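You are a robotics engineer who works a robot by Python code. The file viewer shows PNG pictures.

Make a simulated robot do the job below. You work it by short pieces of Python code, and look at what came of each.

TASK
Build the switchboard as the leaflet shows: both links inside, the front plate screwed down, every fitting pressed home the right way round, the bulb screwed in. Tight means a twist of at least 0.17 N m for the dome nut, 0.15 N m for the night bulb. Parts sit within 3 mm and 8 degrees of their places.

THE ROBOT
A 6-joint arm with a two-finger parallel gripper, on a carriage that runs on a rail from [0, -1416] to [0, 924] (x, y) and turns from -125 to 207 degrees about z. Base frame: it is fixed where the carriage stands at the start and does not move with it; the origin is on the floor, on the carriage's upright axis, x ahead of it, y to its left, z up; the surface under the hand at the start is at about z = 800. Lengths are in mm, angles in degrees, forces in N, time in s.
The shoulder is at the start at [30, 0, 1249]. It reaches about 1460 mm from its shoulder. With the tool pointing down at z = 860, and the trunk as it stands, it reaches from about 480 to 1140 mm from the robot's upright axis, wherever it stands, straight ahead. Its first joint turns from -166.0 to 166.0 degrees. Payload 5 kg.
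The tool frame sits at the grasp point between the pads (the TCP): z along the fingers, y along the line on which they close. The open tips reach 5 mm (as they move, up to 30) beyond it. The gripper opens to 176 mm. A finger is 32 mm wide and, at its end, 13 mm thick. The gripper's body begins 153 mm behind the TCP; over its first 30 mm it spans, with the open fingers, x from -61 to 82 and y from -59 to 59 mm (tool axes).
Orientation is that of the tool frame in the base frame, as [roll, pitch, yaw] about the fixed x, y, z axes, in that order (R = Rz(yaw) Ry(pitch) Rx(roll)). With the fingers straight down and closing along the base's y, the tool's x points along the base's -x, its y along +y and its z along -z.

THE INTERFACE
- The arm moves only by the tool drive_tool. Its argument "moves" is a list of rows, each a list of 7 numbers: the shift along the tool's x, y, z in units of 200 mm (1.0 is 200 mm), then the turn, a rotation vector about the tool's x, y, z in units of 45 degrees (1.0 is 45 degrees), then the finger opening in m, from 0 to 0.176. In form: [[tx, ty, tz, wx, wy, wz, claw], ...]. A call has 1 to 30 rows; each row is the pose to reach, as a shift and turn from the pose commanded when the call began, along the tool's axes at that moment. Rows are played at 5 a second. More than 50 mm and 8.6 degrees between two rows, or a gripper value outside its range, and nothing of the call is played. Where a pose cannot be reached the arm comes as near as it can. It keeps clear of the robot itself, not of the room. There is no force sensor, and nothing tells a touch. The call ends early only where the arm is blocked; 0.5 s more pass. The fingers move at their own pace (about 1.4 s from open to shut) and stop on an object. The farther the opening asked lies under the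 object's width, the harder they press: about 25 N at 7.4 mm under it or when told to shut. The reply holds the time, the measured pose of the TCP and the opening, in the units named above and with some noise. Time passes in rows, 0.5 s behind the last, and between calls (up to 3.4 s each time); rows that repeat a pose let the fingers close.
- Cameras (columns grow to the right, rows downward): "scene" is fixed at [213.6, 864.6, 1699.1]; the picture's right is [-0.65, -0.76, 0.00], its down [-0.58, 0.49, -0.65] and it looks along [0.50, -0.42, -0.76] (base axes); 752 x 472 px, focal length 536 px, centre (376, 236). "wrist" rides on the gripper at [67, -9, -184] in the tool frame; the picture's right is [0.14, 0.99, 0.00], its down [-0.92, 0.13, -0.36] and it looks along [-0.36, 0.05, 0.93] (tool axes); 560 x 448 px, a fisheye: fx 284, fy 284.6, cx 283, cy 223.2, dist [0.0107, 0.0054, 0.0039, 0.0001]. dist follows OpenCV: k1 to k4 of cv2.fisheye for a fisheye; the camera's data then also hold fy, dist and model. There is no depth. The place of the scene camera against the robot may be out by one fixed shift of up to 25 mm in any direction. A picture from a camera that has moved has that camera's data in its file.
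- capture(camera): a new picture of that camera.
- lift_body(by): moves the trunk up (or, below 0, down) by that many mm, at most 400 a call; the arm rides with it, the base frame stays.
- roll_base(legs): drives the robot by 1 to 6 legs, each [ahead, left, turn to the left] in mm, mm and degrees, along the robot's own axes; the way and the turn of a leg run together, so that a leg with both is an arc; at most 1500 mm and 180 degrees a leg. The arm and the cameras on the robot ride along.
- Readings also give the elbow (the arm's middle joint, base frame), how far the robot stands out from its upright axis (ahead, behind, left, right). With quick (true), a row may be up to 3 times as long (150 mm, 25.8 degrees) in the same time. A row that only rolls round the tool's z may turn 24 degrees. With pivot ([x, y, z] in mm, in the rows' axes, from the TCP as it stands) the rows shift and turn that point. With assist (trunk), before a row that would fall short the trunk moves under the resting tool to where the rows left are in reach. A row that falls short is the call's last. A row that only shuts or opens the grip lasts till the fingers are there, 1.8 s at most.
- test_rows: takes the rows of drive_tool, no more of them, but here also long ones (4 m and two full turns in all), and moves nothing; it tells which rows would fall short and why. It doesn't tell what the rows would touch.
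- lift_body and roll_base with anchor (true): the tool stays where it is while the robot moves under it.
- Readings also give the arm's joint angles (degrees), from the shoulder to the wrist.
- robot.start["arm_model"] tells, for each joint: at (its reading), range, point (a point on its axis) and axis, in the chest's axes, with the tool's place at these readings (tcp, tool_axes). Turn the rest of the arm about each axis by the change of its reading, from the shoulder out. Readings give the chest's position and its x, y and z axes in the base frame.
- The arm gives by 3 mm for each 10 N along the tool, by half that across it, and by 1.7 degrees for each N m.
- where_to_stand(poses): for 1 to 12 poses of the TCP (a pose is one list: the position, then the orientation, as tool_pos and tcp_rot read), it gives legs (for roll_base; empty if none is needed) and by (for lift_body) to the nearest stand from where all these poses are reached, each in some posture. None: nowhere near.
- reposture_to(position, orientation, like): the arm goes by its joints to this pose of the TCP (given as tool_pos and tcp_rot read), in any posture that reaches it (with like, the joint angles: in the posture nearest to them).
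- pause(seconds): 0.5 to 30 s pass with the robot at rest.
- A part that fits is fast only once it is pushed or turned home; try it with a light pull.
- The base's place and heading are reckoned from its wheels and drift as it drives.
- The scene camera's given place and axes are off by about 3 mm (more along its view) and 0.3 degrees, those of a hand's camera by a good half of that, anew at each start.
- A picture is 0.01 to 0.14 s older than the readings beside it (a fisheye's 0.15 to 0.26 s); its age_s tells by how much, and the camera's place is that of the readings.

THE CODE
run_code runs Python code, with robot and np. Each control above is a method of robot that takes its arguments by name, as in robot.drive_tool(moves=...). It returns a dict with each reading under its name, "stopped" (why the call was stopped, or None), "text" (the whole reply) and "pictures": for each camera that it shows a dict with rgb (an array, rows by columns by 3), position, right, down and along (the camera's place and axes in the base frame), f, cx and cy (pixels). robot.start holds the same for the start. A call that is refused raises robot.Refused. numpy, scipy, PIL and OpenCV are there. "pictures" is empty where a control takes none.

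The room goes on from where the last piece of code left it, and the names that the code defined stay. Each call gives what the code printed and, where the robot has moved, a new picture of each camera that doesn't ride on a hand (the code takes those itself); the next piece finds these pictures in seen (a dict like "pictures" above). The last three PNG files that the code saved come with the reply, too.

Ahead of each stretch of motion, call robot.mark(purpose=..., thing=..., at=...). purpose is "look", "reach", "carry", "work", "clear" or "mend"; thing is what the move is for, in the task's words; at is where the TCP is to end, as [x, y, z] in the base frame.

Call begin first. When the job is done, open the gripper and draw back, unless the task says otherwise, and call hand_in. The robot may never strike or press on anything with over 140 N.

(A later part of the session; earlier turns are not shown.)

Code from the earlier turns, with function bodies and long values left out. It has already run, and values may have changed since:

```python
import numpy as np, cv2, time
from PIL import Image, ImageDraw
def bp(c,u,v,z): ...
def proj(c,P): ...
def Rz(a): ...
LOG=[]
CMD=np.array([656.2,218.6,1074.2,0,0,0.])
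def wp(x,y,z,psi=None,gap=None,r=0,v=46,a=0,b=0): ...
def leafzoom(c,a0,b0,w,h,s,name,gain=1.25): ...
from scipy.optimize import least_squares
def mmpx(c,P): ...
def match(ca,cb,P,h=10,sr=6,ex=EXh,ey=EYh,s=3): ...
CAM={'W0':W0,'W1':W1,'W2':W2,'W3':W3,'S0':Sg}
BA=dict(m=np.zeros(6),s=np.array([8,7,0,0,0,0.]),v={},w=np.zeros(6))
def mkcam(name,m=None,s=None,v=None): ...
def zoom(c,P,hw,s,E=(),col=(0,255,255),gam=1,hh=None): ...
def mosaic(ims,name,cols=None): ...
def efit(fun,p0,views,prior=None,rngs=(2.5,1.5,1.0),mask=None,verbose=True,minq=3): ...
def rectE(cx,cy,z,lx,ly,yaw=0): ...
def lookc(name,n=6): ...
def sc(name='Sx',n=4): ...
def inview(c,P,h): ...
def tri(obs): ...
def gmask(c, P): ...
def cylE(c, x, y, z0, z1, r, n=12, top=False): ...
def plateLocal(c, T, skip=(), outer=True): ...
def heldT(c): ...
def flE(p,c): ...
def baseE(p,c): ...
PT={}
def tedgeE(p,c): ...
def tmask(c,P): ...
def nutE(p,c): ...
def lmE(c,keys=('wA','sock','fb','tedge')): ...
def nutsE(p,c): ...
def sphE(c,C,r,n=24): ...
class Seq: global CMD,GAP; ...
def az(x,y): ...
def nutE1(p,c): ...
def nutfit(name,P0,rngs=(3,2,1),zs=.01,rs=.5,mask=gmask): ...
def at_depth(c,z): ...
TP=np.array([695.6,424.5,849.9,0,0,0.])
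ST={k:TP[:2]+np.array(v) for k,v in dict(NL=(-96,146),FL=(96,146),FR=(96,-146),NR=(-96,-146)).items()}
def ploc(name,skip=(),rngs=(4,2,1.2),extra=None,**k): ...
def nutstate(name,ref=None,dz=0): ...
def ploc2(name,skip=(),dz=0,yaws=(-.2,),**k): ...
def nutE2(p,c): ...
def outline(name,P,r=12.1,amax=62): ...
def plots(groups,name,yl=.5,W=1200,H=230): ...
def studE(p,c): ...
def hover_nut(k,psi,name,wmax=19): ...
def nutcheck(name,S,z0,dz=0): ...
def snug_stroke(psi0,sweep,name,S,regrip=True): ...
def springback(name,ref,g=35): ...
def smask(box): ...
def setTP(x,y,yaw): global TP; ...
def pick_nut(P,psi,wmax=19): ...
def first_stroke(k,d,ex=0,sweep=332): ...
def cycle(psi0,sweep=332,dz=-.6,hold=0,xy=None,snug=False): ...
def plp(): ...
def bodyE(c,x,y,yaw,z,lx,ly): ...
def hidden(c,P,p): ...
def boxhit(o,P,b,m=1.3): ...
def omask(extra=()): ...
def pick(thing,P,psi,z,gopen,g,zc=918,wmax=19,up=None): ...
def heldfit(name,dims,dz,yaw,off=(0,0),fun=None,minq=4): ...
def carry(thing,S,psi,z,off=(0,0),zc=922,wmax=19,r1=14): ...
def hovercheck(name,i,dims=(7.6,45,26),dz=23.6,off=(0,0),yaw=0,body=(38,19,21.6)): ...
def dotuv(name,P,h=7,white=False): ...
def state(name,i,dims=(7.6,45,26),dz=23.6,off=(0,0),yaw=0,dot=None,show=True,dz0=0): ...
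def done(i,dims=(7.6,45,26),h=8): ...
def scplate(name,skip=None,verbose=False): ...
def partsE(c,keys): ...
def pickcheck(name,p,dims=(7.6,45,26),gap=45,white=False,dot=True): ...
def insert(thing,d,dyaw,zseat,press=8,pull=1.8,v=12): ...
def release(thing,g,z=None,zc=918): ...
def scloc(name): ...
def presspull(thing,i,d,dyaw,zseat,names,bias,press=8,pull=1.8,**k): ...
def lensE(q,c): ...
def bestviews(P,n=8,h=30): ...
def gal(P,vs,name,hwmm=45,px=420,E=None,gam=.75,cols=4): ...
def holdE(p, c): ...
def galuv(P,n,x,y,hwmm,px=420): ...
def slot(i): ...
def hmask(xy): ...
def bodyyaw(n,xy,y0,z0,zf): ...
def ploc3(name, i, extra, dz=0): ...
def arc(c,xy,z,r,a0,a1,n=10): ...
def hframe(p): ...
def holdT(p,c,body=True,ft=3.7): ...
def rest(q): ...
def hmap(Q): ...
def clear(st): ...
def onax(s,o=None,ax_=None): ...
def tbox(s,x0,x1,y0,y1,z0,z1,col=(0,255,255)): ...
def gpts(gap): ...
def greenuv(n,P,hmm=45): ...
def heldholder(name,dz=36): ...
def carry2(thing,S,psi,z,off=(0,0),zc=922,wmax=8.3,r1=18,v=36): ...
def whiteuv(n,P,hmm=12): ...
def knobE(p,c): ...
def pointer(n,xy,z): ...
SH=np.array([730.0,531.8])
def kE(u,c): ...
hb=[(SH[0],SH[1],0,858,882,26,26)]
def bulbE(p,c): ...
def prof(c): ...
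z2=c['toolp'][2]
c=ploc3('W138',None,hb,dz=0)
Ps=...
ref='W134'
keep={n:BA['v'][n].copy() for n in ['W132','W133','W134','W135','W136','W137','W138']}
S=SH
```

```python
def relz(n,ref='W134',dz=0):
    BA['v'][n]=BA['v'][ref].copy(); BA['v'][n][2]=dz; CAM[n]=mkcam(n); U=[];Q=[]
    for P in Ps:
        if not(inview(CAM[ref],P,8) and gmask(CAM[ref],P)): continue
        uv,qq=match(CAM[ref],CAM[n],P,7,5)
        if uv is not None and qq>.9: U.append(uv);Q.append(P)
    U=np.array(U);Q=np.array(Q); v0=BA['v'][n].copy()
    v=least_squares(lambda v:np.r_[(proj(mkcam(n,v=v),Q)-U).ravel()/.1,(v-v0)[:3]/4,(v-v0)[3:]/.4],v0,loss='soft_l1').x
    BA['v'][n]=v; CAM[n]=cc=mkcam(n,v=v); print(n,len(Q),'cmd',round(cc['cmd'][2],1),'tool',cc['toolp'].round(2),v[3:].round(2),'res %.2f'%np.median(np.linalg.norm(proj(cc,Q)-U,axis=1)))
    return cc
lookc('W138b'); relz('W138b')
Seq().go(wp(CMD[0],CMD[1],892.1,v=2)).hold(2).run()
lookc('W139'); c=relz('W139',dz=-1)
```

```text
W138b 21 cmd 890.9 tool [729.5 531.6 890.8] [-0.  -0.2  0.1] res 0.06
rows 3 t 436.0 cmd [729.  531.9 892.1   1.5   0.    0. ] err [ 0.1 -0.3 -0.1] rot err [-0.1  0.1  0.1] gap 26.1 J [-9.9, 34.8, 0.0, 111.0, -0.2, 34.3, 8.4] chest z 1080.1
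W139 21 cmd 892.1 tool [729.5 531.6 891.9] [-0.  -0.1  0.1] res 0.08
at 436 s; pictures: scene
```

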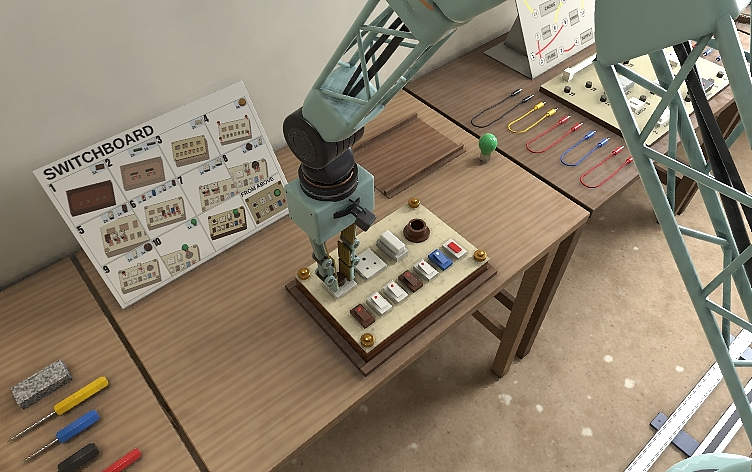

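```python
robot.mark(purpose='work',thing='knob',at=[CMD[0],CMD[1],890])
Seq().go(wp(CMD[0]-.3,CMD[1],877.5,v=3.5)).hold(3).run()
lookc('W140'); c=relz('W140',dz=12)
print(dotuv('W140',c['toolp']+c['toolR']@[-7.5,0,17.6],h=5,white=True))
sc('S140',12)
mosaic([zoom(n,[*SH,870],26,15,gam=.8) for n in ('S138','S140')]+[zoom(n,[*SH,868],43,9,gam=.7) for n in ('W138','W140')],'m.png',2)
```

```text
rows 8 t 437.7 cmd [728.7 531.9 877.5   1.5   0.    0. ] err [ 1.  -1.1 10.3] rot err [0.  0.  0.1] gap 26.1 J [-9.9, 35.2, 0.0, 111.1, 0.0, 33.6, 8.1] chest z 1080.3
W140 21 cmd 877.5 tool [729.5 531.5 886.7] [ 0.1 -0.4  0.2] res 0.10
[280.4 218.4]
at 438 s; pictures: scene, m.png
```

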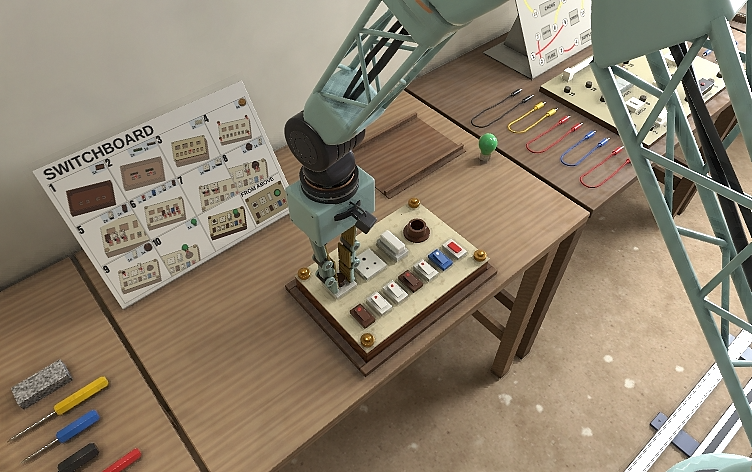

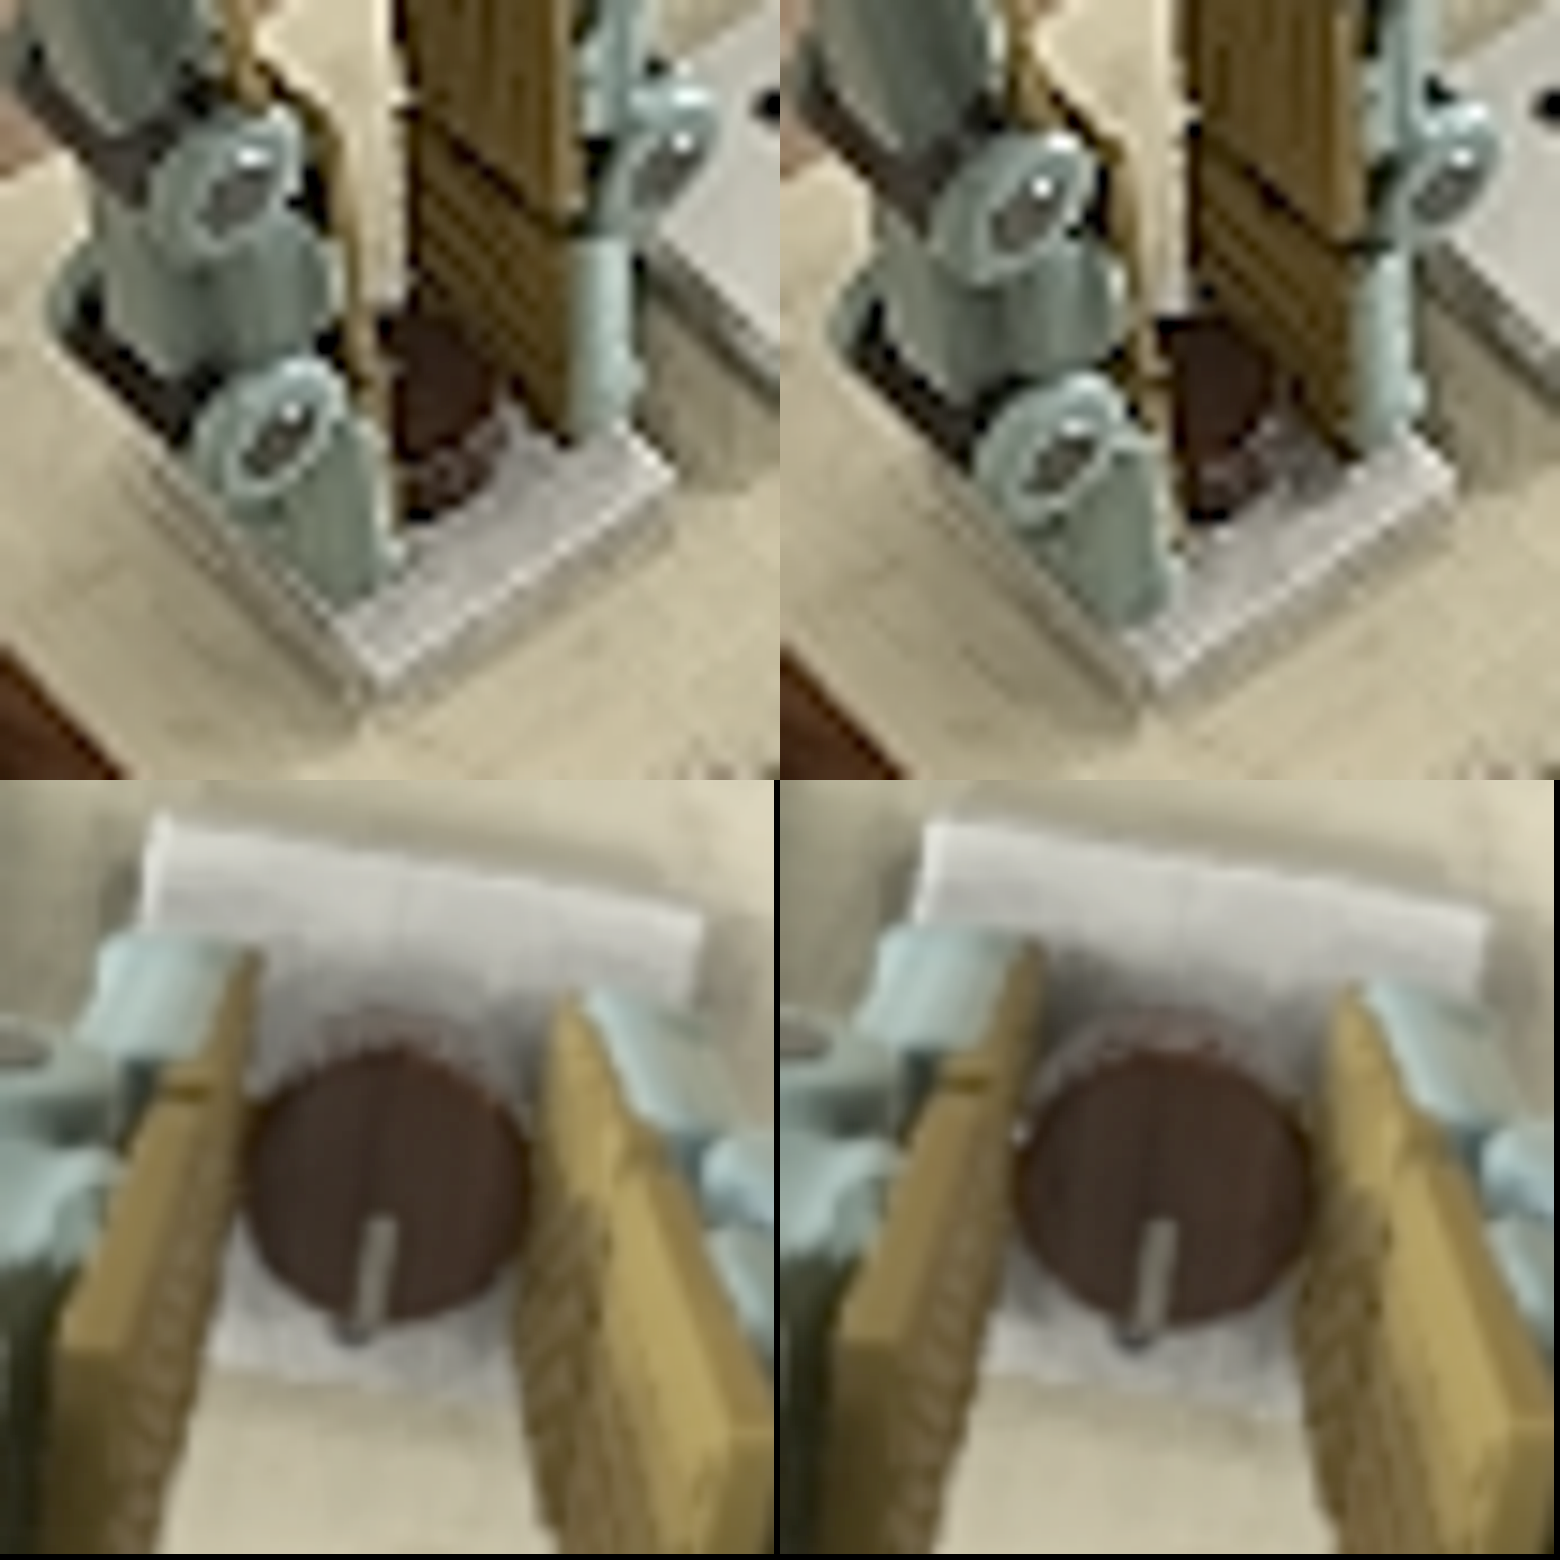

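```python
def knobz(n):
    cc=CAM[n]; uv=dotuv(n,cc['toolp']+cc['toolR']@[-7.5,0,17.],h=6,white=True); X=bp(cc,*uv,872.3); print(n,uv.round(2),'pointer at z 872.3:',(X[:2]-SH).round(2))
for n in ['W133','W134','W135','W136','W137','W138','W139','W140']: knobz(n)
Seq().go(wp(CMD[0]+.2,CMD[1],888.5,v=6)).hold(2).run()
lookc('W141'); c=relz('W141',dz=-1); knobz('W141')
```

```text
W133 [277.1 223.7] pointer at z 872.3: [15.  -1.2]
W134 [278.5 220.9] pointer at z 872.3: [ 9.9 -0.7]
W135 [278.6 220.9] pointer at z 872.3: [ 9.9 -0.5]
W136 [277.2 222.9] pointer at z 872.3: [13.1 -1.2]
W137 [278.6 220.8] pointer at z 872.3: [ 9.9 -0.7]
W138 [277.9 221.3] pointer at z 872.3: [10.7 -1. ]
W139 [277.7 222. ] pointer at z 872.3: [11.7 -1.1]
W140 [279.9 219.7] pointer at z 872.3: [7.7 0.1]
rows 4 t 438.6 cmd [728.9 531.9 888.5   1.5   0.    0. ] err [ 0.2 -1.5 -0.9] rot err [-0.1  0.1  0.1] gap 26.1 J [-9.9, 35.0, 0.0, 111.1, -0.1, 33.9, 8.3] chest z 1080.7
W141 21 cmd 888.5 tool [729.1 531.2 887.5] [ 0.1 -0.2  0.1] res 0.06
W141 [280.  219.7] pointer at z 872.3: [ 7.6 -0.3]
at 439 s; pictures: scene
```

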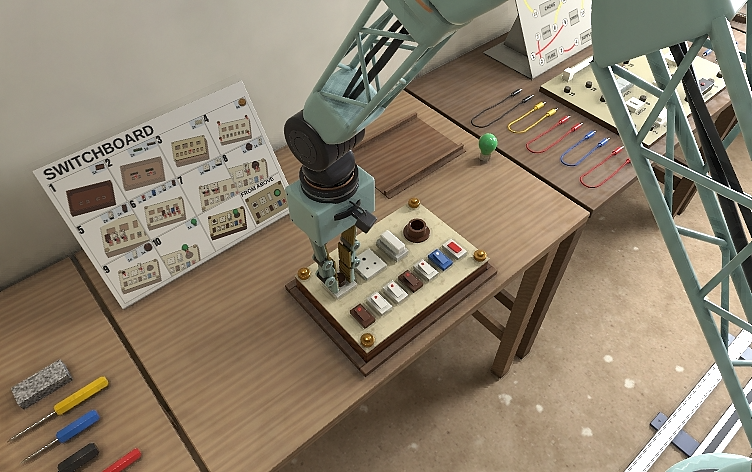

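```python
from scipy.ndimage import map_coordinates as mc
def tshift(ref,n,uv,h=4):
    A=CAM[ref]['rgb'].astype(float).mean(2); Bm=CAM[n]['rgb'].astype(float).mean(2); yy,xx=np.mgrid[-h:h+1,-h:h+1]
    a=mc(A,[uv[1]+yy,uv[0]+xx],order=3).ravel(); a=(a-a.mean())/a.std()
    def r(d):
        b=mc(Bm,[uv[1]+yy+d[1],uv[0]+xx+d[0]],order=3).ravel(); return (b-b.mean())/b.std()-a
    return least_squares(r,[.01,.01],diff_step=None).x
uv0=np.array([280.8,213.5])
for n in ['W132','W133','W134','W135','W136','W137','W138','W139','W140','W141']:
    d=tshift('W134',n,uv0); cc=CAM[n]; X=bp(cc,*(uv0+d),872.3); r_=X-cc['position']
    print(n,'cmd %.1f hand %.2f'%(cc['cmd'][2],cc['toolp'][2]),'shift px',d.round(2),'x,y at 872.3: %.2f %.2f'%tuple(X[:2]-SH),'slope %.2f'%(r_[0]/r_[2]))
```

```text
W132 cmd 904.0 hand 903.38 shift px [-0. -0.] x,y at 872.3: 8.54 0.53 slope -0.34
W133 cmd 895.0 hand 896.98 shift px [ 0. -0.] x,y at 872.3: 6.02 0.24 slope -0.35
W134 cmd 884.0 hand 889.91 shift px [-0. -0.] x,y at 872.3: 3.74 0.05 slope -0.35
W135 cmd 891.9 hand 890.43 shift px [-0. -0.] x,y at 872.3: 3.75 0.16 slope -0.35
W136 cmd 893.3 hand 894.29 shift px [ 0. -0.] x,y at 872.3: 4.99 0.23 slope -0.35
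W137 cmd 882.5 hand 889.78 shift px [ 0. -0.] x,y at 872.3: 3.83 0.03 slope -0.35
W138 cmd 890.9 hand 890.93 shift px [ 0. -0.] x,y at 872.3: 4.13 0.13 slope -0.35
W139 cmd 892.1 hand 891.91 shift px [ 0. -0.] x,y at 872.3: 4.48 0.15 slope -0.34
W140 cmd 877.5 hand 886.72 shift px [-0.   1.4] x,y at 872.3: 3.84 0.03 slope -0.35
W141 cmd 888.5 hand 887.55 shift px [0.  1.3] x,y at 872.3: 3.67 -0.28 slope -0.35
at 439 s; pictures: none, as the robot has not moved
```

```python
X,Y=728.9,531.9
robot.mark(purpose='mend',thing='knob',at=[X,Y,891])
Seq().grip(33).go(wp(X,Y,891,v=4)).grip(10).hold(1).run()
lookc('W142'); c=relz('W142',dz=0); zs=c['toolp'][2]
def ks(n):
    d=tshift('W134',n,uv0); cc=CAM[n]; X=bp(cc,*(uv0+d),872.3); print(n,'shift px',d.round(2),'x,y at 872.3: %.2f %.2f'%tuple(X[:2]-SH))
ks('W142')
Seq().go(wp(X,Y,916,v=9)).hold(1).run()
lookc('W143'); c=ploc3('W143',None,hb); ks('W143')
P=c['toolp']+c['toolR']@[-.7,0,zs-872.3]
q=efit(kE,[*P[:2],12.2,12.6],['W143'],prior=[3,3,.3,.3],minq=4,rngs=(2.5,1.5,1))
print('held',c['toolR'].T@(np.r_[q[:2],P[2]]-c['toolp']),'to go',SH-q[:2],pointer('W143',q,P[2]+.3))
E=[(a,b,(255,255,0)) for a,b in plateLocal(c,TP,tuple(range(11)))+cylE(c,*SH,858,868,3.2)+rectE(*SH,857.9,49,49,.2)]
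mosaic([zoom('W143',[*q[:2],880],45,9,kE(q,c)+E,gam=.8),zoom('W143',[*q[:2],875],195,2,E)],'m.png')
leafzoom(CAM['W131'],329,232,24,24,30,'m2.png',gain=1.6)
```

```text
rows 4 t 440.5 cmd [728.9 531.9 891.    1.5   0.    0. ] err [ 1.7 -1.1  1.7] rot err [-0.   0.2  0.1] gap 26.1 J [-9.8, 34.9, 0.0, 110.9, 0.1, 34.3, 8.0] chest z 1080.8
W142 21 cmd 891.0 tool [729.1 531.7 890.8] [-0.  -0.1  0.2] res 0.06
W142 shift px [-0.  -0.2] x,y at 872.3: 3.60 0.15
rows 5 t 441.6 cmd [728.9 531.9 916.    1.5   0.    0. ] err [ 0.  -1.1  1.1] rot err [-0.1  0.1  0.1] gap 26.1 J [-9.9, 33.1, 0.0, 110.2, -0.2, 36.7, 8.3] chest z 1080.8
W143 375 edge pts, med 0.11 corr [ 0.56 -0.65 -0.67  0.01 -0.24  0.15]
W143 shift px [-0.  -0.3] x,y at 872.3: 12.44 0.94
fit [730.66 531.59  12.36  12.62] sd [0.22 0.13 0.2  0.2 ] [(15, 0.09)]
held [-1.1  0.3 18.5] to go [-0.7  0.2] (np.float64(0.30138553180731015), np.float64(0.7774289078578992))
at 442 s; pictures: scene, m.png, m2.png
```

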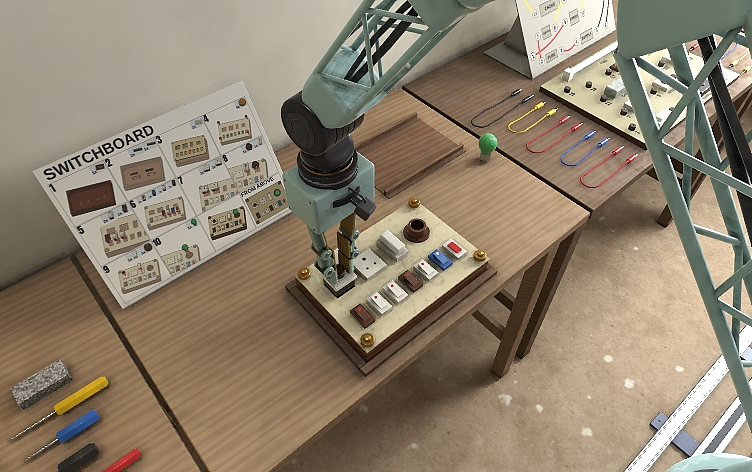

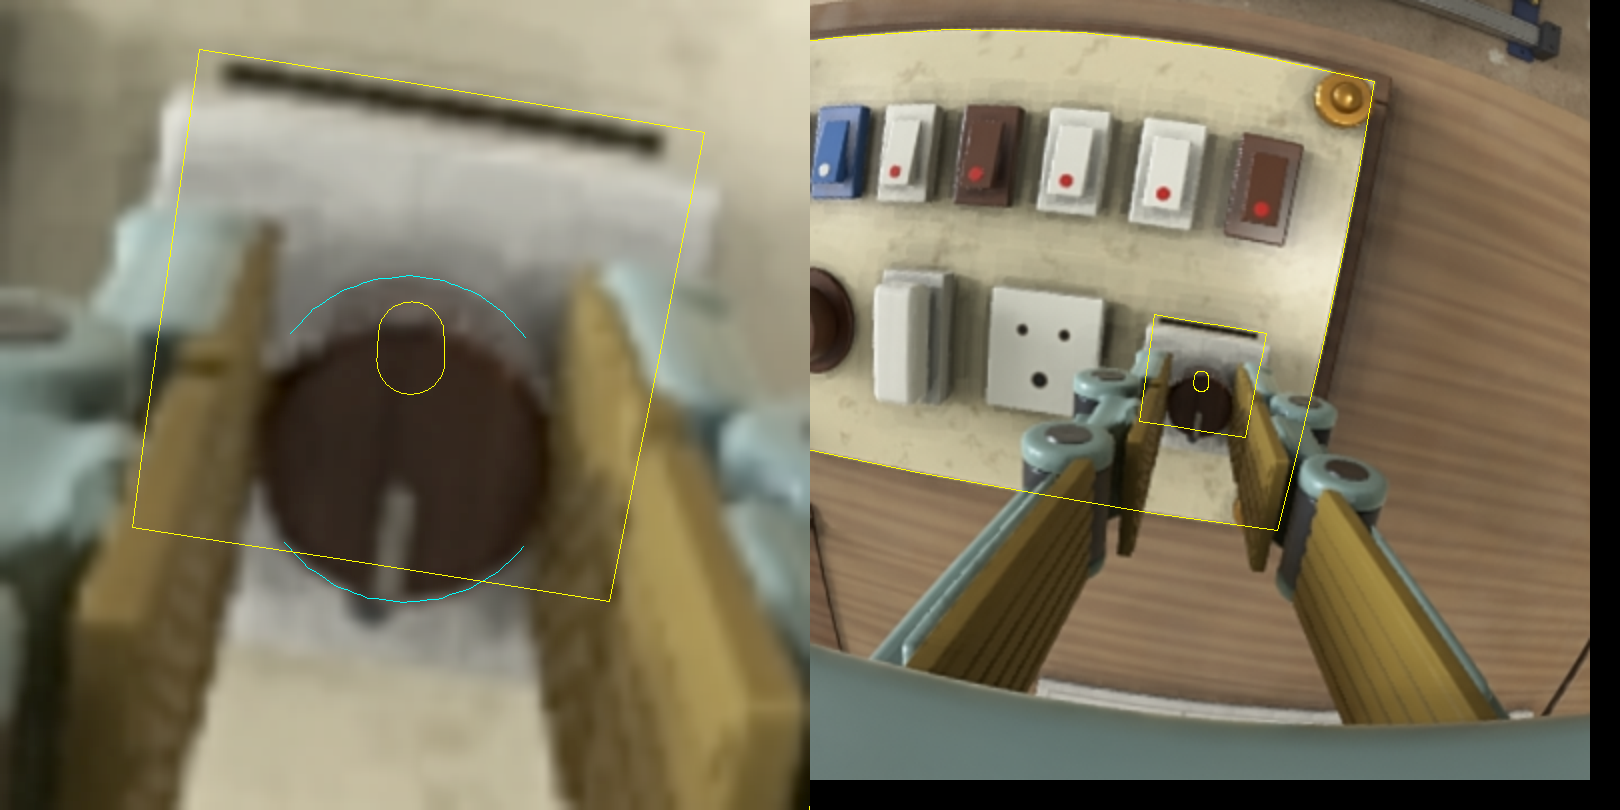

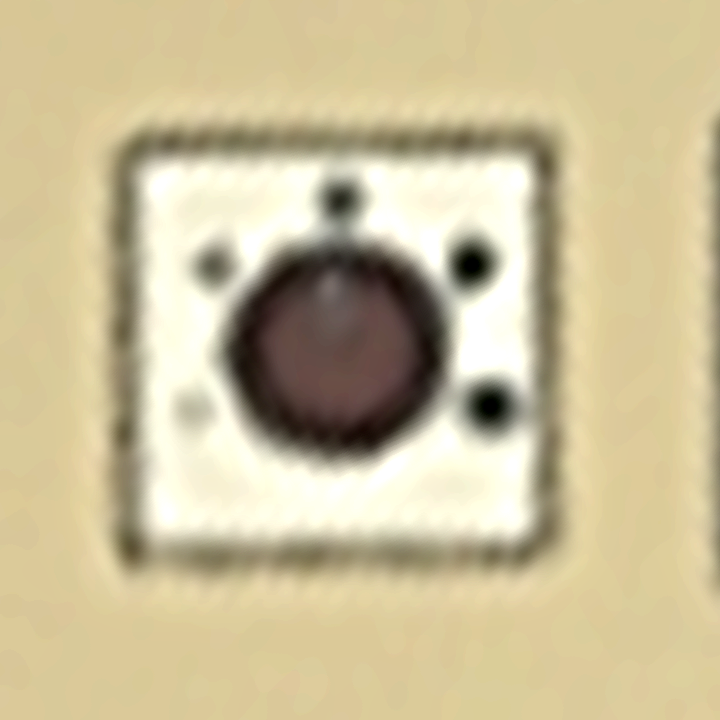

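```python
def darkuv(n,P,rmm=4.5):
    c=CAM[n]; uv=proj(c,P)
    for it in range(3):
        h=int(rmm/mmpx(c,P))+2; u,v=np.round(uv).astype(int); I=c['rgb'][v-h:v+h+1,u-h:u+h+1].astype(float).mean(2); yy,xx=np.mgrid[-h:h+1,-h:h+1]
        bg=np.percentile(I,75); w=np.clip(bg-I-.3*(bg-I.min()),0,None); uv=np.array([u+(w*xx).sum()/w.sum(),v+(w*yy).sum()/w.sum()])
    return uv
def tridots(C,yaw,z,loc,vs):
    out=[]
    for l in loc:
        P=np.r_[np.array(C[:2])+(Rz(yaw)@np.r_[l,0])[:2],z]; ob={n:darkuv(n,P) for n in vs if inview(CAM[n],P,8) and gmask(CAM[n],P)}
        X=tri(ob); e=[np.linalg.norm(proj(CAM[n],X)-uv) for n,uv in ob.items()]; out.append(X); print(' ',(Rz(-yaw)@(X-np.r_[C[:2],0])).round(2),list(ob),np.round(e,2))
    return np.array(out)
rl=[(18*np.cos(np.radians(a)),18*np.sin(np.radians(a))) for a in(0,-57,-114)]
print('regulator fitted'); tridots(slot(7),.2,858,rl,['W108','W110','W112','W114','W116','W126','W128','W130']);
print('regulator loose'); tridots(PT['reg'],PT['reg'][2],830,rl,['W89','W93','W97','W105','W70']);
sl=[(11,0),(-9,9),(-9,-9)]
print('socket fitted'); tridots(slot(8),.2,858,sl,['W112','W114','W118','W122','W126','W128','W132','W134']);
print('socket loose'); tridots(PT['sock'],PT['sock'][2],830,sl,['W77','W81','W101','W105','W109','W70','W106']);
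ims=[zoom(n,[slot(7)[0]-24,slot(7)[1],856],44,6,[(a,b,(255,0,0)) for a,b in rectE(*slot(7),857.9,49,49,.2)],gam=1.2,hh=16) for n in ['W132','W133','W134','W135','W136','W137','W138','W139','W140','W141','W142','W143']]
mosaic(ims,'m.png',3)
```

```text
regulator fitted
  [ 19.7  -0.6 861.4] ['W108', 'W110', 'W112', 'W114', 'W116', 'W128', 'W130'] [0.7 0.2 0.8 0.3 2.  0.3 0.3]
  [ 10.6 -14.9 859.7] ['W108', 'W110', 'W112', 'W114', 'W116', 'W128', 'W130'] [0.2 0.2 0.2 0.1 0.1 0.3 0.2]
  [ -6.2 -17.  859.7] ['W108', 'W110', 'W112', 'W114', 'W116', 'W126', 'W128', 'W130'] [0.2 0.1 0.2 0.1 0.1 0.1 0.3 0.1]
regulator loose
  [ 19.7  -0.3 833. ] ['W89', 'W93', 'W97', 'W105', 'W70'] [0.3 0.4 3.9 2.3 2.2]
  [ 10.3 -15.5 831.6] ['W89', 'W97', 'W105', 'W70'] [0.4 0.6 0.7 0.5]
  [ -6.6 -18.3 832.8] ['W89', 'W97', 'W105', 'W70'] [1.3 1.8 0.6 1. ]
socket fitted
  [ 12.2   0.1 859.4] ['W112', 'W114', 'W118'] [0.1 0.  0.1]
  [ -9.9   9.7 859.6] ['W112', 'W114', 'W118', 'W122', 'W126', 'W128', 'W132', 'W134'] [0.1 0.  0.2 0.1 0.1 0.4 0.1 0. ]
  [ -9.9  -9.6 859.7] ['W114', 'W118', 'W122', 'W126', 'W128', 'W132', 'W134'] [0.1 0.2 0.1 0.1 0.4 0.1 0. ]
socket loose
  [ 12.1   0.5 831. ] ['W77', 'W81', 'W101', 'W105', 'W109', 'W70'] [0.8 0.7 1.5 1.2 1.  0.5]
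  [-10.   10.2 831.2] ['W77', 'W81', 'W101', 'W109', 'W70'] [0.8 0.8 1.3 0.8 0.7]
  [-10.   -9.4 831.1] ['W77', 'W81', 'W101', 'W105', 'W70'] [0.6 0.4 1.7 1.  0.5]
at 442 s; pictures: m.png
```

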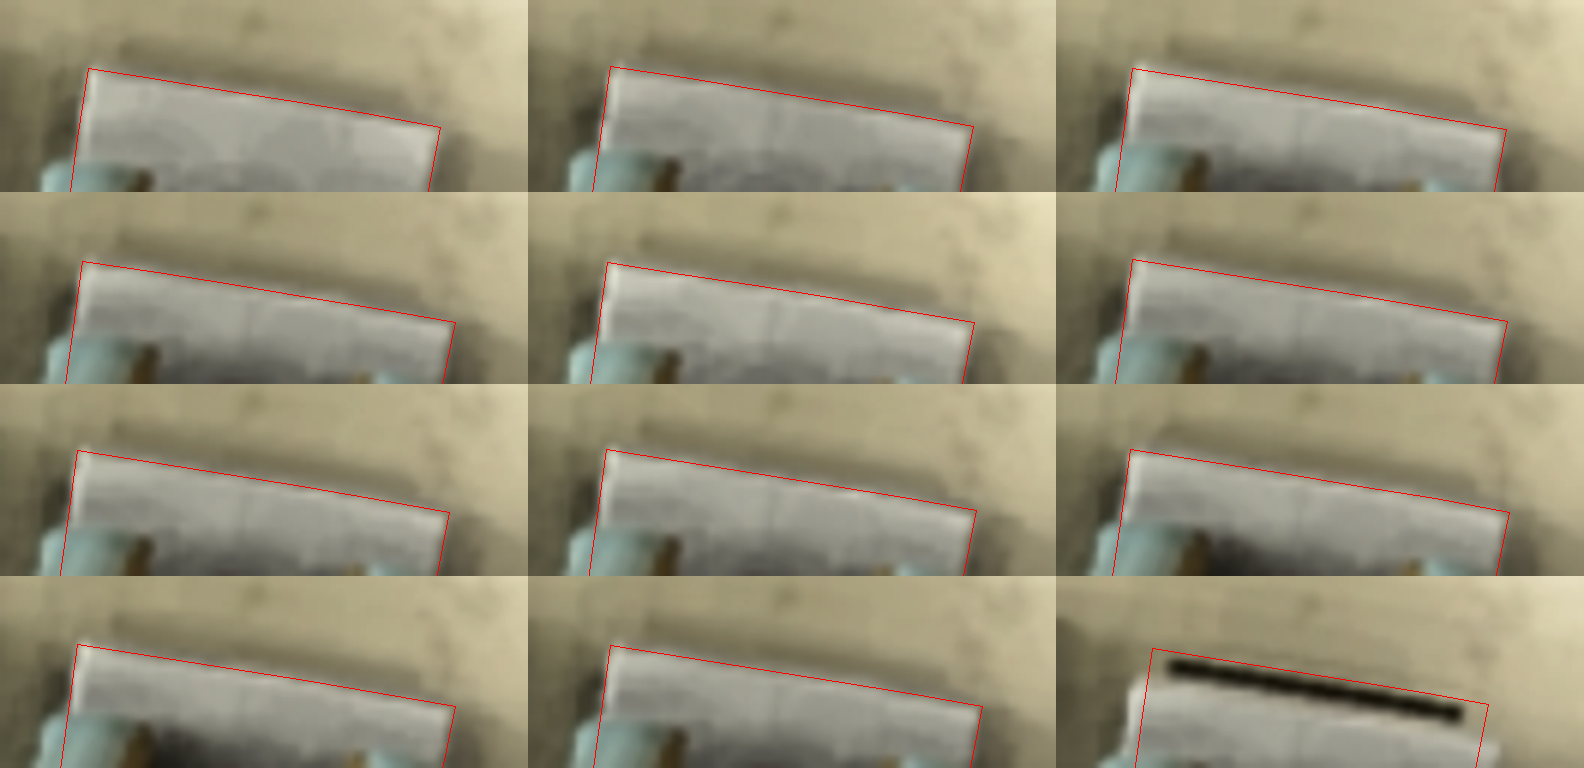

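```python
cr=CAM['W134']; Pe=np.r_[slot(7)+[-24.5,0],858.]; 
def edge_x(n,z):
    c=CAM[n]; S=slot(7); f=lambda u,c:[(np.r_[u[0],S[1]-18,z],np.r_[u[0],S[1]+18,z])]
    return efit(f,[S[0]-24.5],[n],minq=2,rngs=(2,1),verbose=False)[0]-(S[0]-24.5)
for n in ['W132','W133','W134','W135','W136','W137','W138','W139','W140','W141','W142']:
    cc=CAM[n]; uv=proj(cr,Pe); d=tshift('W134',n,uv,h=5); X=bp(cc,*(uv+d),858)
    print(n,'hand %.1f'%cc['toolp'][2],'edge shift in picture %.2f px'%d[1],'apparent x on the plate %.2f'%(X[0]-Pe[0]),'%.2f'%edge_x(n,858))
# the free offset of the hand along z in all plate-localised hovers, and the pull tests
for n in ['W80','W85','W88','W92','W96','W100','W104','W108','W112','W116','W124','W130']:
    print(n,BA['v'][n].round(2))
for l in LOG[-45:]:
    r=l[2]; print(r['clock'],l[0][2].round(1),'read %.1f'%(r['tool_pos'][2]-l[0][2]),'chest',r['chest position'][2],r['joint angles'][1],r['joint angles'][3])
```

```text
W132 hand 903.4 edge shift in picture -3.53 px apparent x on the plate 0.09 0.14
W133 hand 897.0 edge shift in picture -0.94 px apparent x on the plate 0.35 0.21
W134 hand 889.9 edge shift in picture -0.00 px apparent x on the plate 0.00 0.11
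W135 hand 890.4 edge shift in picture 0.05 px apparent x on the plate 0.01 0.18
W136 hand 894.3 edge shift in picture -0.84 px apparent x on the plate -0.09 0.12
W137 hand 889.8 edge shift in picture -0.06 px apparent x on the plate -0.01 0.09
W138 hand 890.9 edge shift in picture -0.05 px apparent x on the plate 0.11 0.15
W139 hand 891.9 edge shift in picture -0.37 px apparent x on the plate 0.11 0.12
W140 hand 886.7 edge shift in picture 0.49 px apparent x on the plate -0.04 0.12
W141 hand 887.5 edge shift in picture 0.62 px apparent x on the plate -0.14 0.19
W142 hand 890.8 edge shift in picture 0.06 px apparent x on the plate -0.05 0.11
W80 [ 0.5 -0.8 -2.  -0.  -0.  -0.1]
W85 [ 0.2 -0.8 -3.   0.1 -0.4 -0.4]
W88 [-0.1  0.4 -3.8  0.2 -0.   0.1]
W92 [-0.1 -0.  -2.1  0.2 -0.1  0. ]
W96 [ 0.1 -0.2 -1.7 -0.2 -0.1  0.1]
W100 [ 1.  -0.3 -1.5  0.3 -0.1  0. ]
W104 [-0.1 -0.6 -1.6 -0.3 -0.2  0.2]
W108 [ 0.5  0.1 -1.6  0.2  0.2 -0.2]
W112 [-0.  -0.8 -2.2  0.1 -0.   0.1]
W116 [-0.5 -0.9 -1.8 -0.1 -0.2  0.2]
W124 [ 0.3  0.1 -2.1  0.  -0.  -0. ]
W130 [ 0.5  0.5 -1.4  0.1 -0.3  0.1]
361.1 853.2 read -1.6 chest 1079.3 46.1 90.9
364.8 908.5 read -0.7 chest 1079.3 33.7 110.3
366.4 873.3 read 7.8 chest 1081.5 35.6 111.1
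367.3 882.5 read -1.3 chest 1080.5 35.5 111.2
368.1 882.5 read -0.3 chest 1080.6 35.5 111.2
370.6 853.2 read 1.1 chest 1080.7 44.7 94.0
373.7 908.5 read -0.2 chest 1080.6 33.1 111.7
375.4 874.0 read 9.0 chest 1081.3 35.1 112.2
376.3 884.3 read -1.2 chest 1080.8 35.0 112.3
377.2 884.3 read 0.6 chest 1080.9 34.8 112.2
380.1 851.0 read 0.8 chest 1080.9 43.5 97.5
383.0 906.0 read -0.1 chest 1080.9 33.3 111.8
384.7 875.5 read 10.2 chest 1080.1 34.9 112.2
385.6 886.2 read -0.5 chest 1081.2 34.8 112.4
386.3 886.2 read -0.7 chest 1081.3 34.7 112.3
389.6 854.5 read 2.4 chest 1081.4 40.8 103.2
392.7 911.5 read -0.4 chest 1081.3 33.3 110.8
395.9 864.2 read 2.3 chest 1081.4 52.6 101.4
398.1 842.4 read 1.2 chest 1081.3 53.0 104.2
400.7 893.0 read 1.0 chest 1081.3 36.4 106.9
403.5 908.5 read -0.1 chest 1081.3 33.5 111.0
405.1 878.3 read 6.4 chest 1080.5 35.1 111.8
406.0 887.0 read -2.2 chest 1080.6 34.9 111.9
406.8 887.0 read 0.9 chest 1080.7 34.8 111.8
409.1 845.0 read 0.6 chest 1080.8 38.2 111.7
412.2 912.0 read 0.1 chest 1080.7 32.9 111.6
415.5 844.2 read -1.0 chest 1080.7 38.3 111.8
417.3 900.0 read -0.8 chest 1080.7 34.2 110.8
419.9 911.5 read -0.4 chest 1080.7 32.9 111.6
421.4 887.7 read 8.6 chest 1080.3 34.0 112.0
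422.3 898.1 read -1.7 chest 1079.4 33.9 112.1
423.1 898.1 read 0.5 chest 1079.5 33.9 111.9
426.4 832.5 read 0.7 chest 1079.5 48.6 88.2
429.7 904.0 read 0.6 chest 1079.5 34.0 110.6
430.6 895.0 read 0.1 chest 1079.5 34.6 110.9
431.7 884.0 read 5.8 chest 1081.2 35.0 111.0
432.6 891.9 read -1.6 chest 1079.6 34.8 111.1
433.3 893.3 read -0.9 chest 1079.7 34.6 111.0
434.4 882.5 read 7.9 chest 1081.3 35.0 111.0
435.3 890.9 read 0.6 chest 1080.0 34.8 111.0
436.0 892.1 read -0.1 chest 1080.1 34.8 111.0
437.7 877.5 read 10.3 chest 1080.3 35.2 111.1
438.6 888.5 read -0.9 chest 1080.7 35.0 111.1
440.5 891.0 read 1.7 chest 1080.8 34.9 110.9
441.6 916.0 read 1.1 chest 1080.8 33.1 110.2
at 442 s; pictures: none, as the robot has not moved
```

```python
sc('S143',12); print(scplate('S138'),scplate('S140'),scplate('S143'))
s=CAM['S143']; a=CAM['S138']['rgb'].astype(float); b=s['rgb'].astype(float)
D=np.clip(np.abs(a-b).max(2)*3,0,255).astype(np.uint8)
I1=Image.fromarray(b.astype(np.uint8)).crop((270,120,520,390)).resize((750,810),Image.LANCZOS); I2=Image.fromarray(D).convert('RGB').crop((270,120,520,390)).resize((750,810))
mosaic([I1,I2],'m.png')
prev=None
for l in LOG:
    r=l[2]
    if prev is not None and r['clock']>290 and l[1]>prev[1]+5 and abs(l[0][2]-prev[0][2])<4 and np.linalg.norm(l[0][:2]-prev[0][:2])<1:
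        print(r['clock'],l[0][:3].round(),'z read before %.1f after %.1f'%(prev[2]['tool_pos'][2],r['tool_pos'][2]),'cmd',round(prev[0][2],1),round(l[0][2],1))
    prev=l
```

```text
[695.3 423.5   0.1] [695.3 423.5   0.1] [695.3 423.5   0.1]
Traceback (most recent call last):
  File "code174", line 8, in <module>
    r=l[2]
      ~^^^
IndexError: tuple index out of range
at 442 s; pictures: m.png
```

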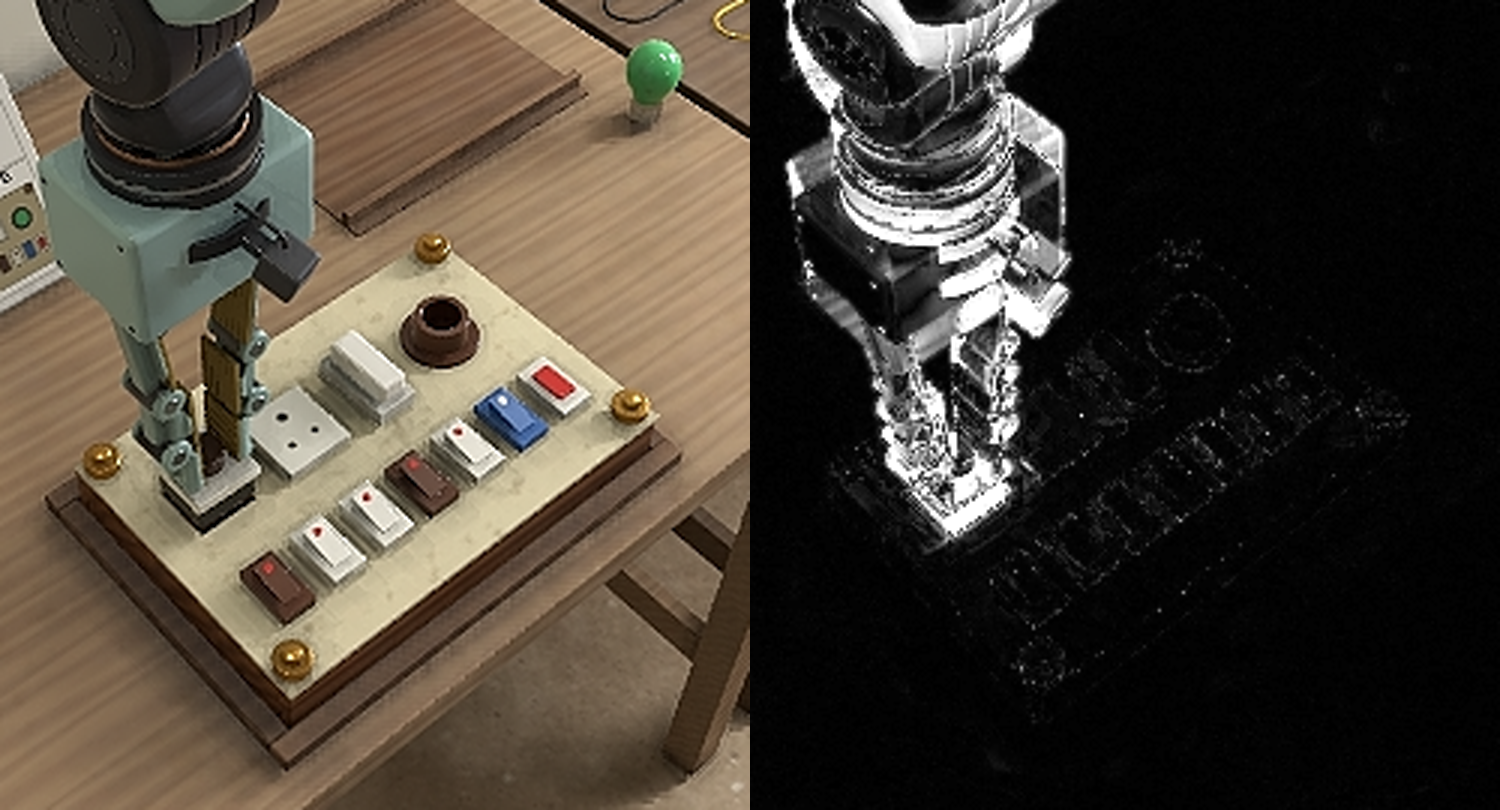

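```python
import inspect
X,Y=CMD[0]-.35,CMD[1]+.45
robot.mark(purpose='mend',thing='regulator',at=[X,Y,890.8])
Seq().go(wp(X,Y,914.5,r=.6,v=3),wp(X,Y,910,r=.5,v=4),wp(X,Y,904,v=6)).hold(2).run()
lookc('W144'); relz('W144'); ks('W144')
mosaic([zoom('W144',[SH[0],SH[1],865],55,7,[],gam=.7)],'m.png')
```

```text
rows 5 t 442.9 cmd [728.5 532.4 904.    1.5   0.    0. ] err [ 0.7 -0.5  0. ] rot err [-0.1  0.1  0.1] gap 26.1 J [-10.0, 33.9, 0.0, 110.7, -0.2, 35.4, 8.4] chest z 1080.8
W144 21 cmd 904.0 tool [728.9 532.  904.2] [ 0.1 -0.2  0.1] res 0.12
W144 shift px [-0.  -0.3] x,y at 872.3: 7.97 1.17
at 443 s; pictures: scene, m.png
```

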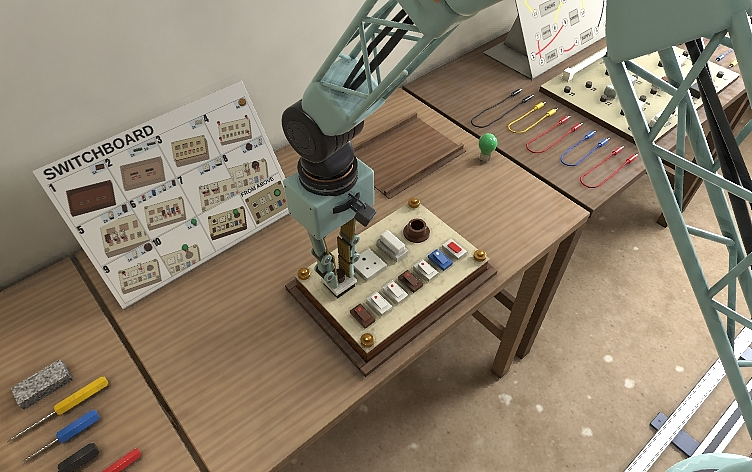

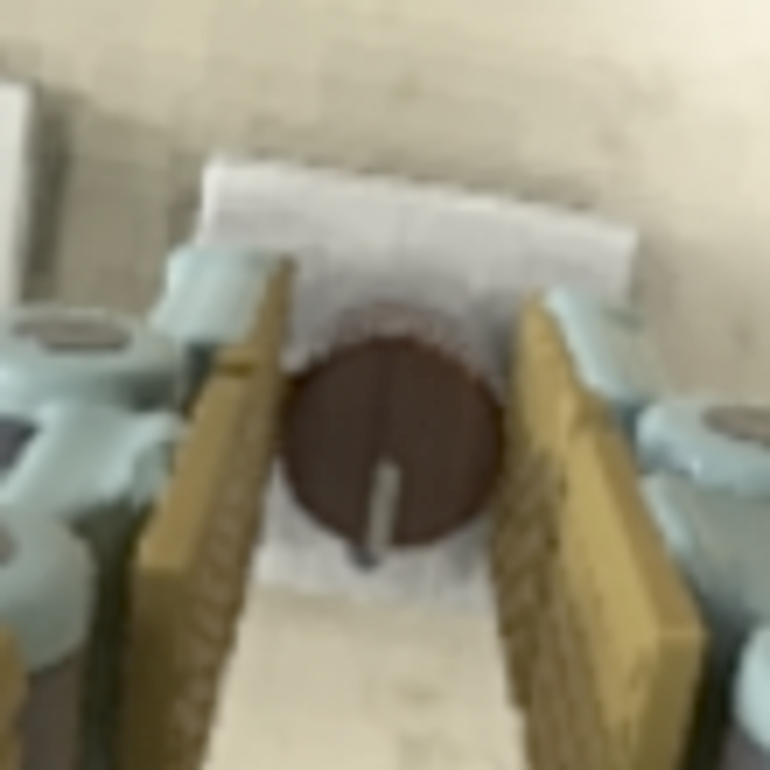

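```python
robot.mark(purpose='mend',thing='regulator',at=[CMD[0],CMD[1],890.8])
Seq().go(wp(CMD[0],CMD[1],893,r=.5,v=8),wp(CMD[0],CMD[1],877.5,v=4)).hold(2).run()
lookc('W145'); relz('W145',dz=11); ks('W145'); print('edge',edge_x('W145',858))
for n in ('W134','W137','W138','W139','W140','W141','W142'):
    if n in CAM: print(n,CAM[n]['cmd'].round(1),CAM[n]['toolp'].round(2))
mosaic([zoom('W145',[SH[0],SH[1],860],55,7,[],gam=.7)],'m.png')
```

```text
rows 8 t 444.6 cmd [728.5 532.4 877.5   1.5   0.    0. ] err [ 0.4 -2.  10.1] rot err [-0.1 -0.3 -0. ] gap 26.1 J [-10.0, 35.2, 0.0, 111.2, -0.2, 33.5, 8.4] chest z 1080.0
W145 21 cmd 877.5 tool [729.2 532.1 887. ] [ 0.1 -0.4  0.1] res 0.07
W145 shift px [-0.   1.1] x,y at 872.3: 3.45 0.55
edge -0.11498834016379078
W134 [729.  531.9 884.    1.5   0.    0. ] [729.3 531.6 889.9]
W137 [729.  531.9 882.5   1.5   0.    0. ] [729.5 531.6 889.8]
W138 [729.  531.9 890.9   1.5   0.    0. ] [729.4 531.6 890.9]
W139 [729.  531.9 892.1   1.5   0.    0. ] [729.5 531.6 891.9]
W140 [728.7 531.9 877.5   1.5   0.    0. ] [729.5 531.5 886.7]
W141 [728.9 531.9 888.5   1.5   0.    0. ] [729.1 531.2 887.5]
W142 [728.9 531.9 891.    1.5   0.    0. ] [729.1 531.7 890.8]
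at 445 s; pictures: scene, m.png
```

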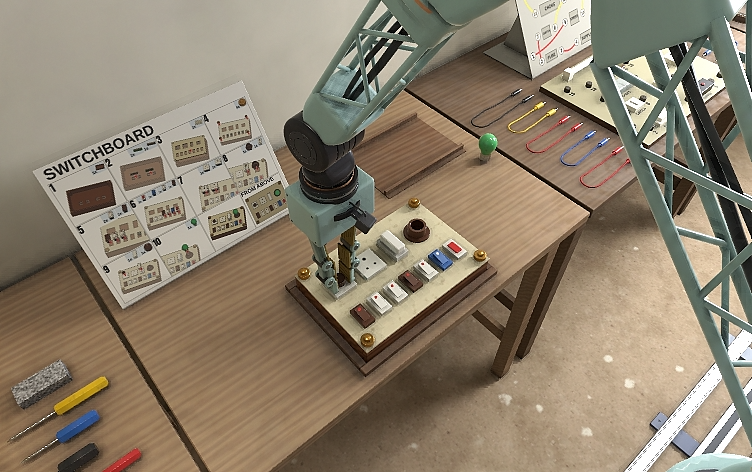

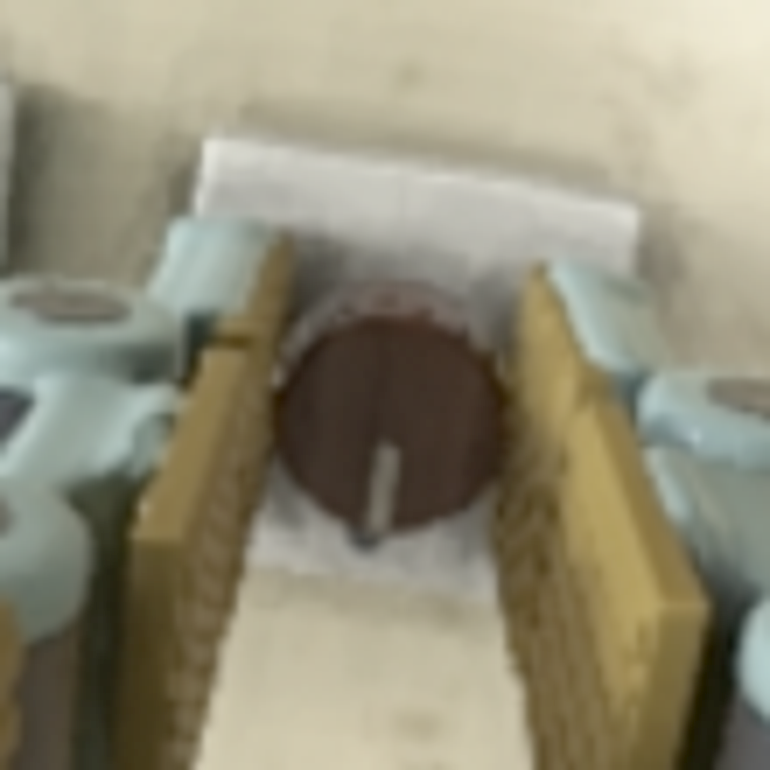

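```python
for n in ('W134','W137','W140','W141','W142','W145'):
    ks(n); print('   edge %.2f'%edge_x(n,858))
Seq().go(wp(CMD[0],CMD[1],888.7,v=6)).hold(2).run()
lookc('W146'); relz('W146',dz=-1); ks('W146'); print('edge',edge_x('W146',858))
```

```text
W134 shift px [-0. -0.] x,y at 872.3: 3.74 0.05
   edge 0.11
W137 shift px [ 0. -0.] x,y at 872.3: 3.83 0.03
   edge 0.09
W140 shift px [-0.   1.4] x,y at 872.3: 3.84 0.03
   edge 0.12
W141 shift px [0.  1.3] x,y at 872.3: 3.67 -0.28
   edge 0.19
W142 shift px [-0.  -0.2] x,y at 872.3: 3.60 0.15
   edge 0.11
W145 shift px [-0.   1.1] x,y at 872.3: 3.45 0.55
   edge -0.11
rows 4 t 445.5 cmd [728.5 532.4 888.7   1.5   0.    0. ] err [-0.6 -1.5  1.1] rot err [-0.1 -0.2 -0. ] gap 26.1 J [-9.9, 34.9, 0.0, 111.2, -0.1, 33.8, 8.2] chest z 1080.7
W146 21 cmd 888.7 tool [729.  531.2 888.9] [ 0.1 -0.3  0.2] res 0.09
W146 shift px [0. 1.] x,y at 872.3: 3.90 -0.16
edge 0.14921975170943824
at 446 s; pictures: scene
```

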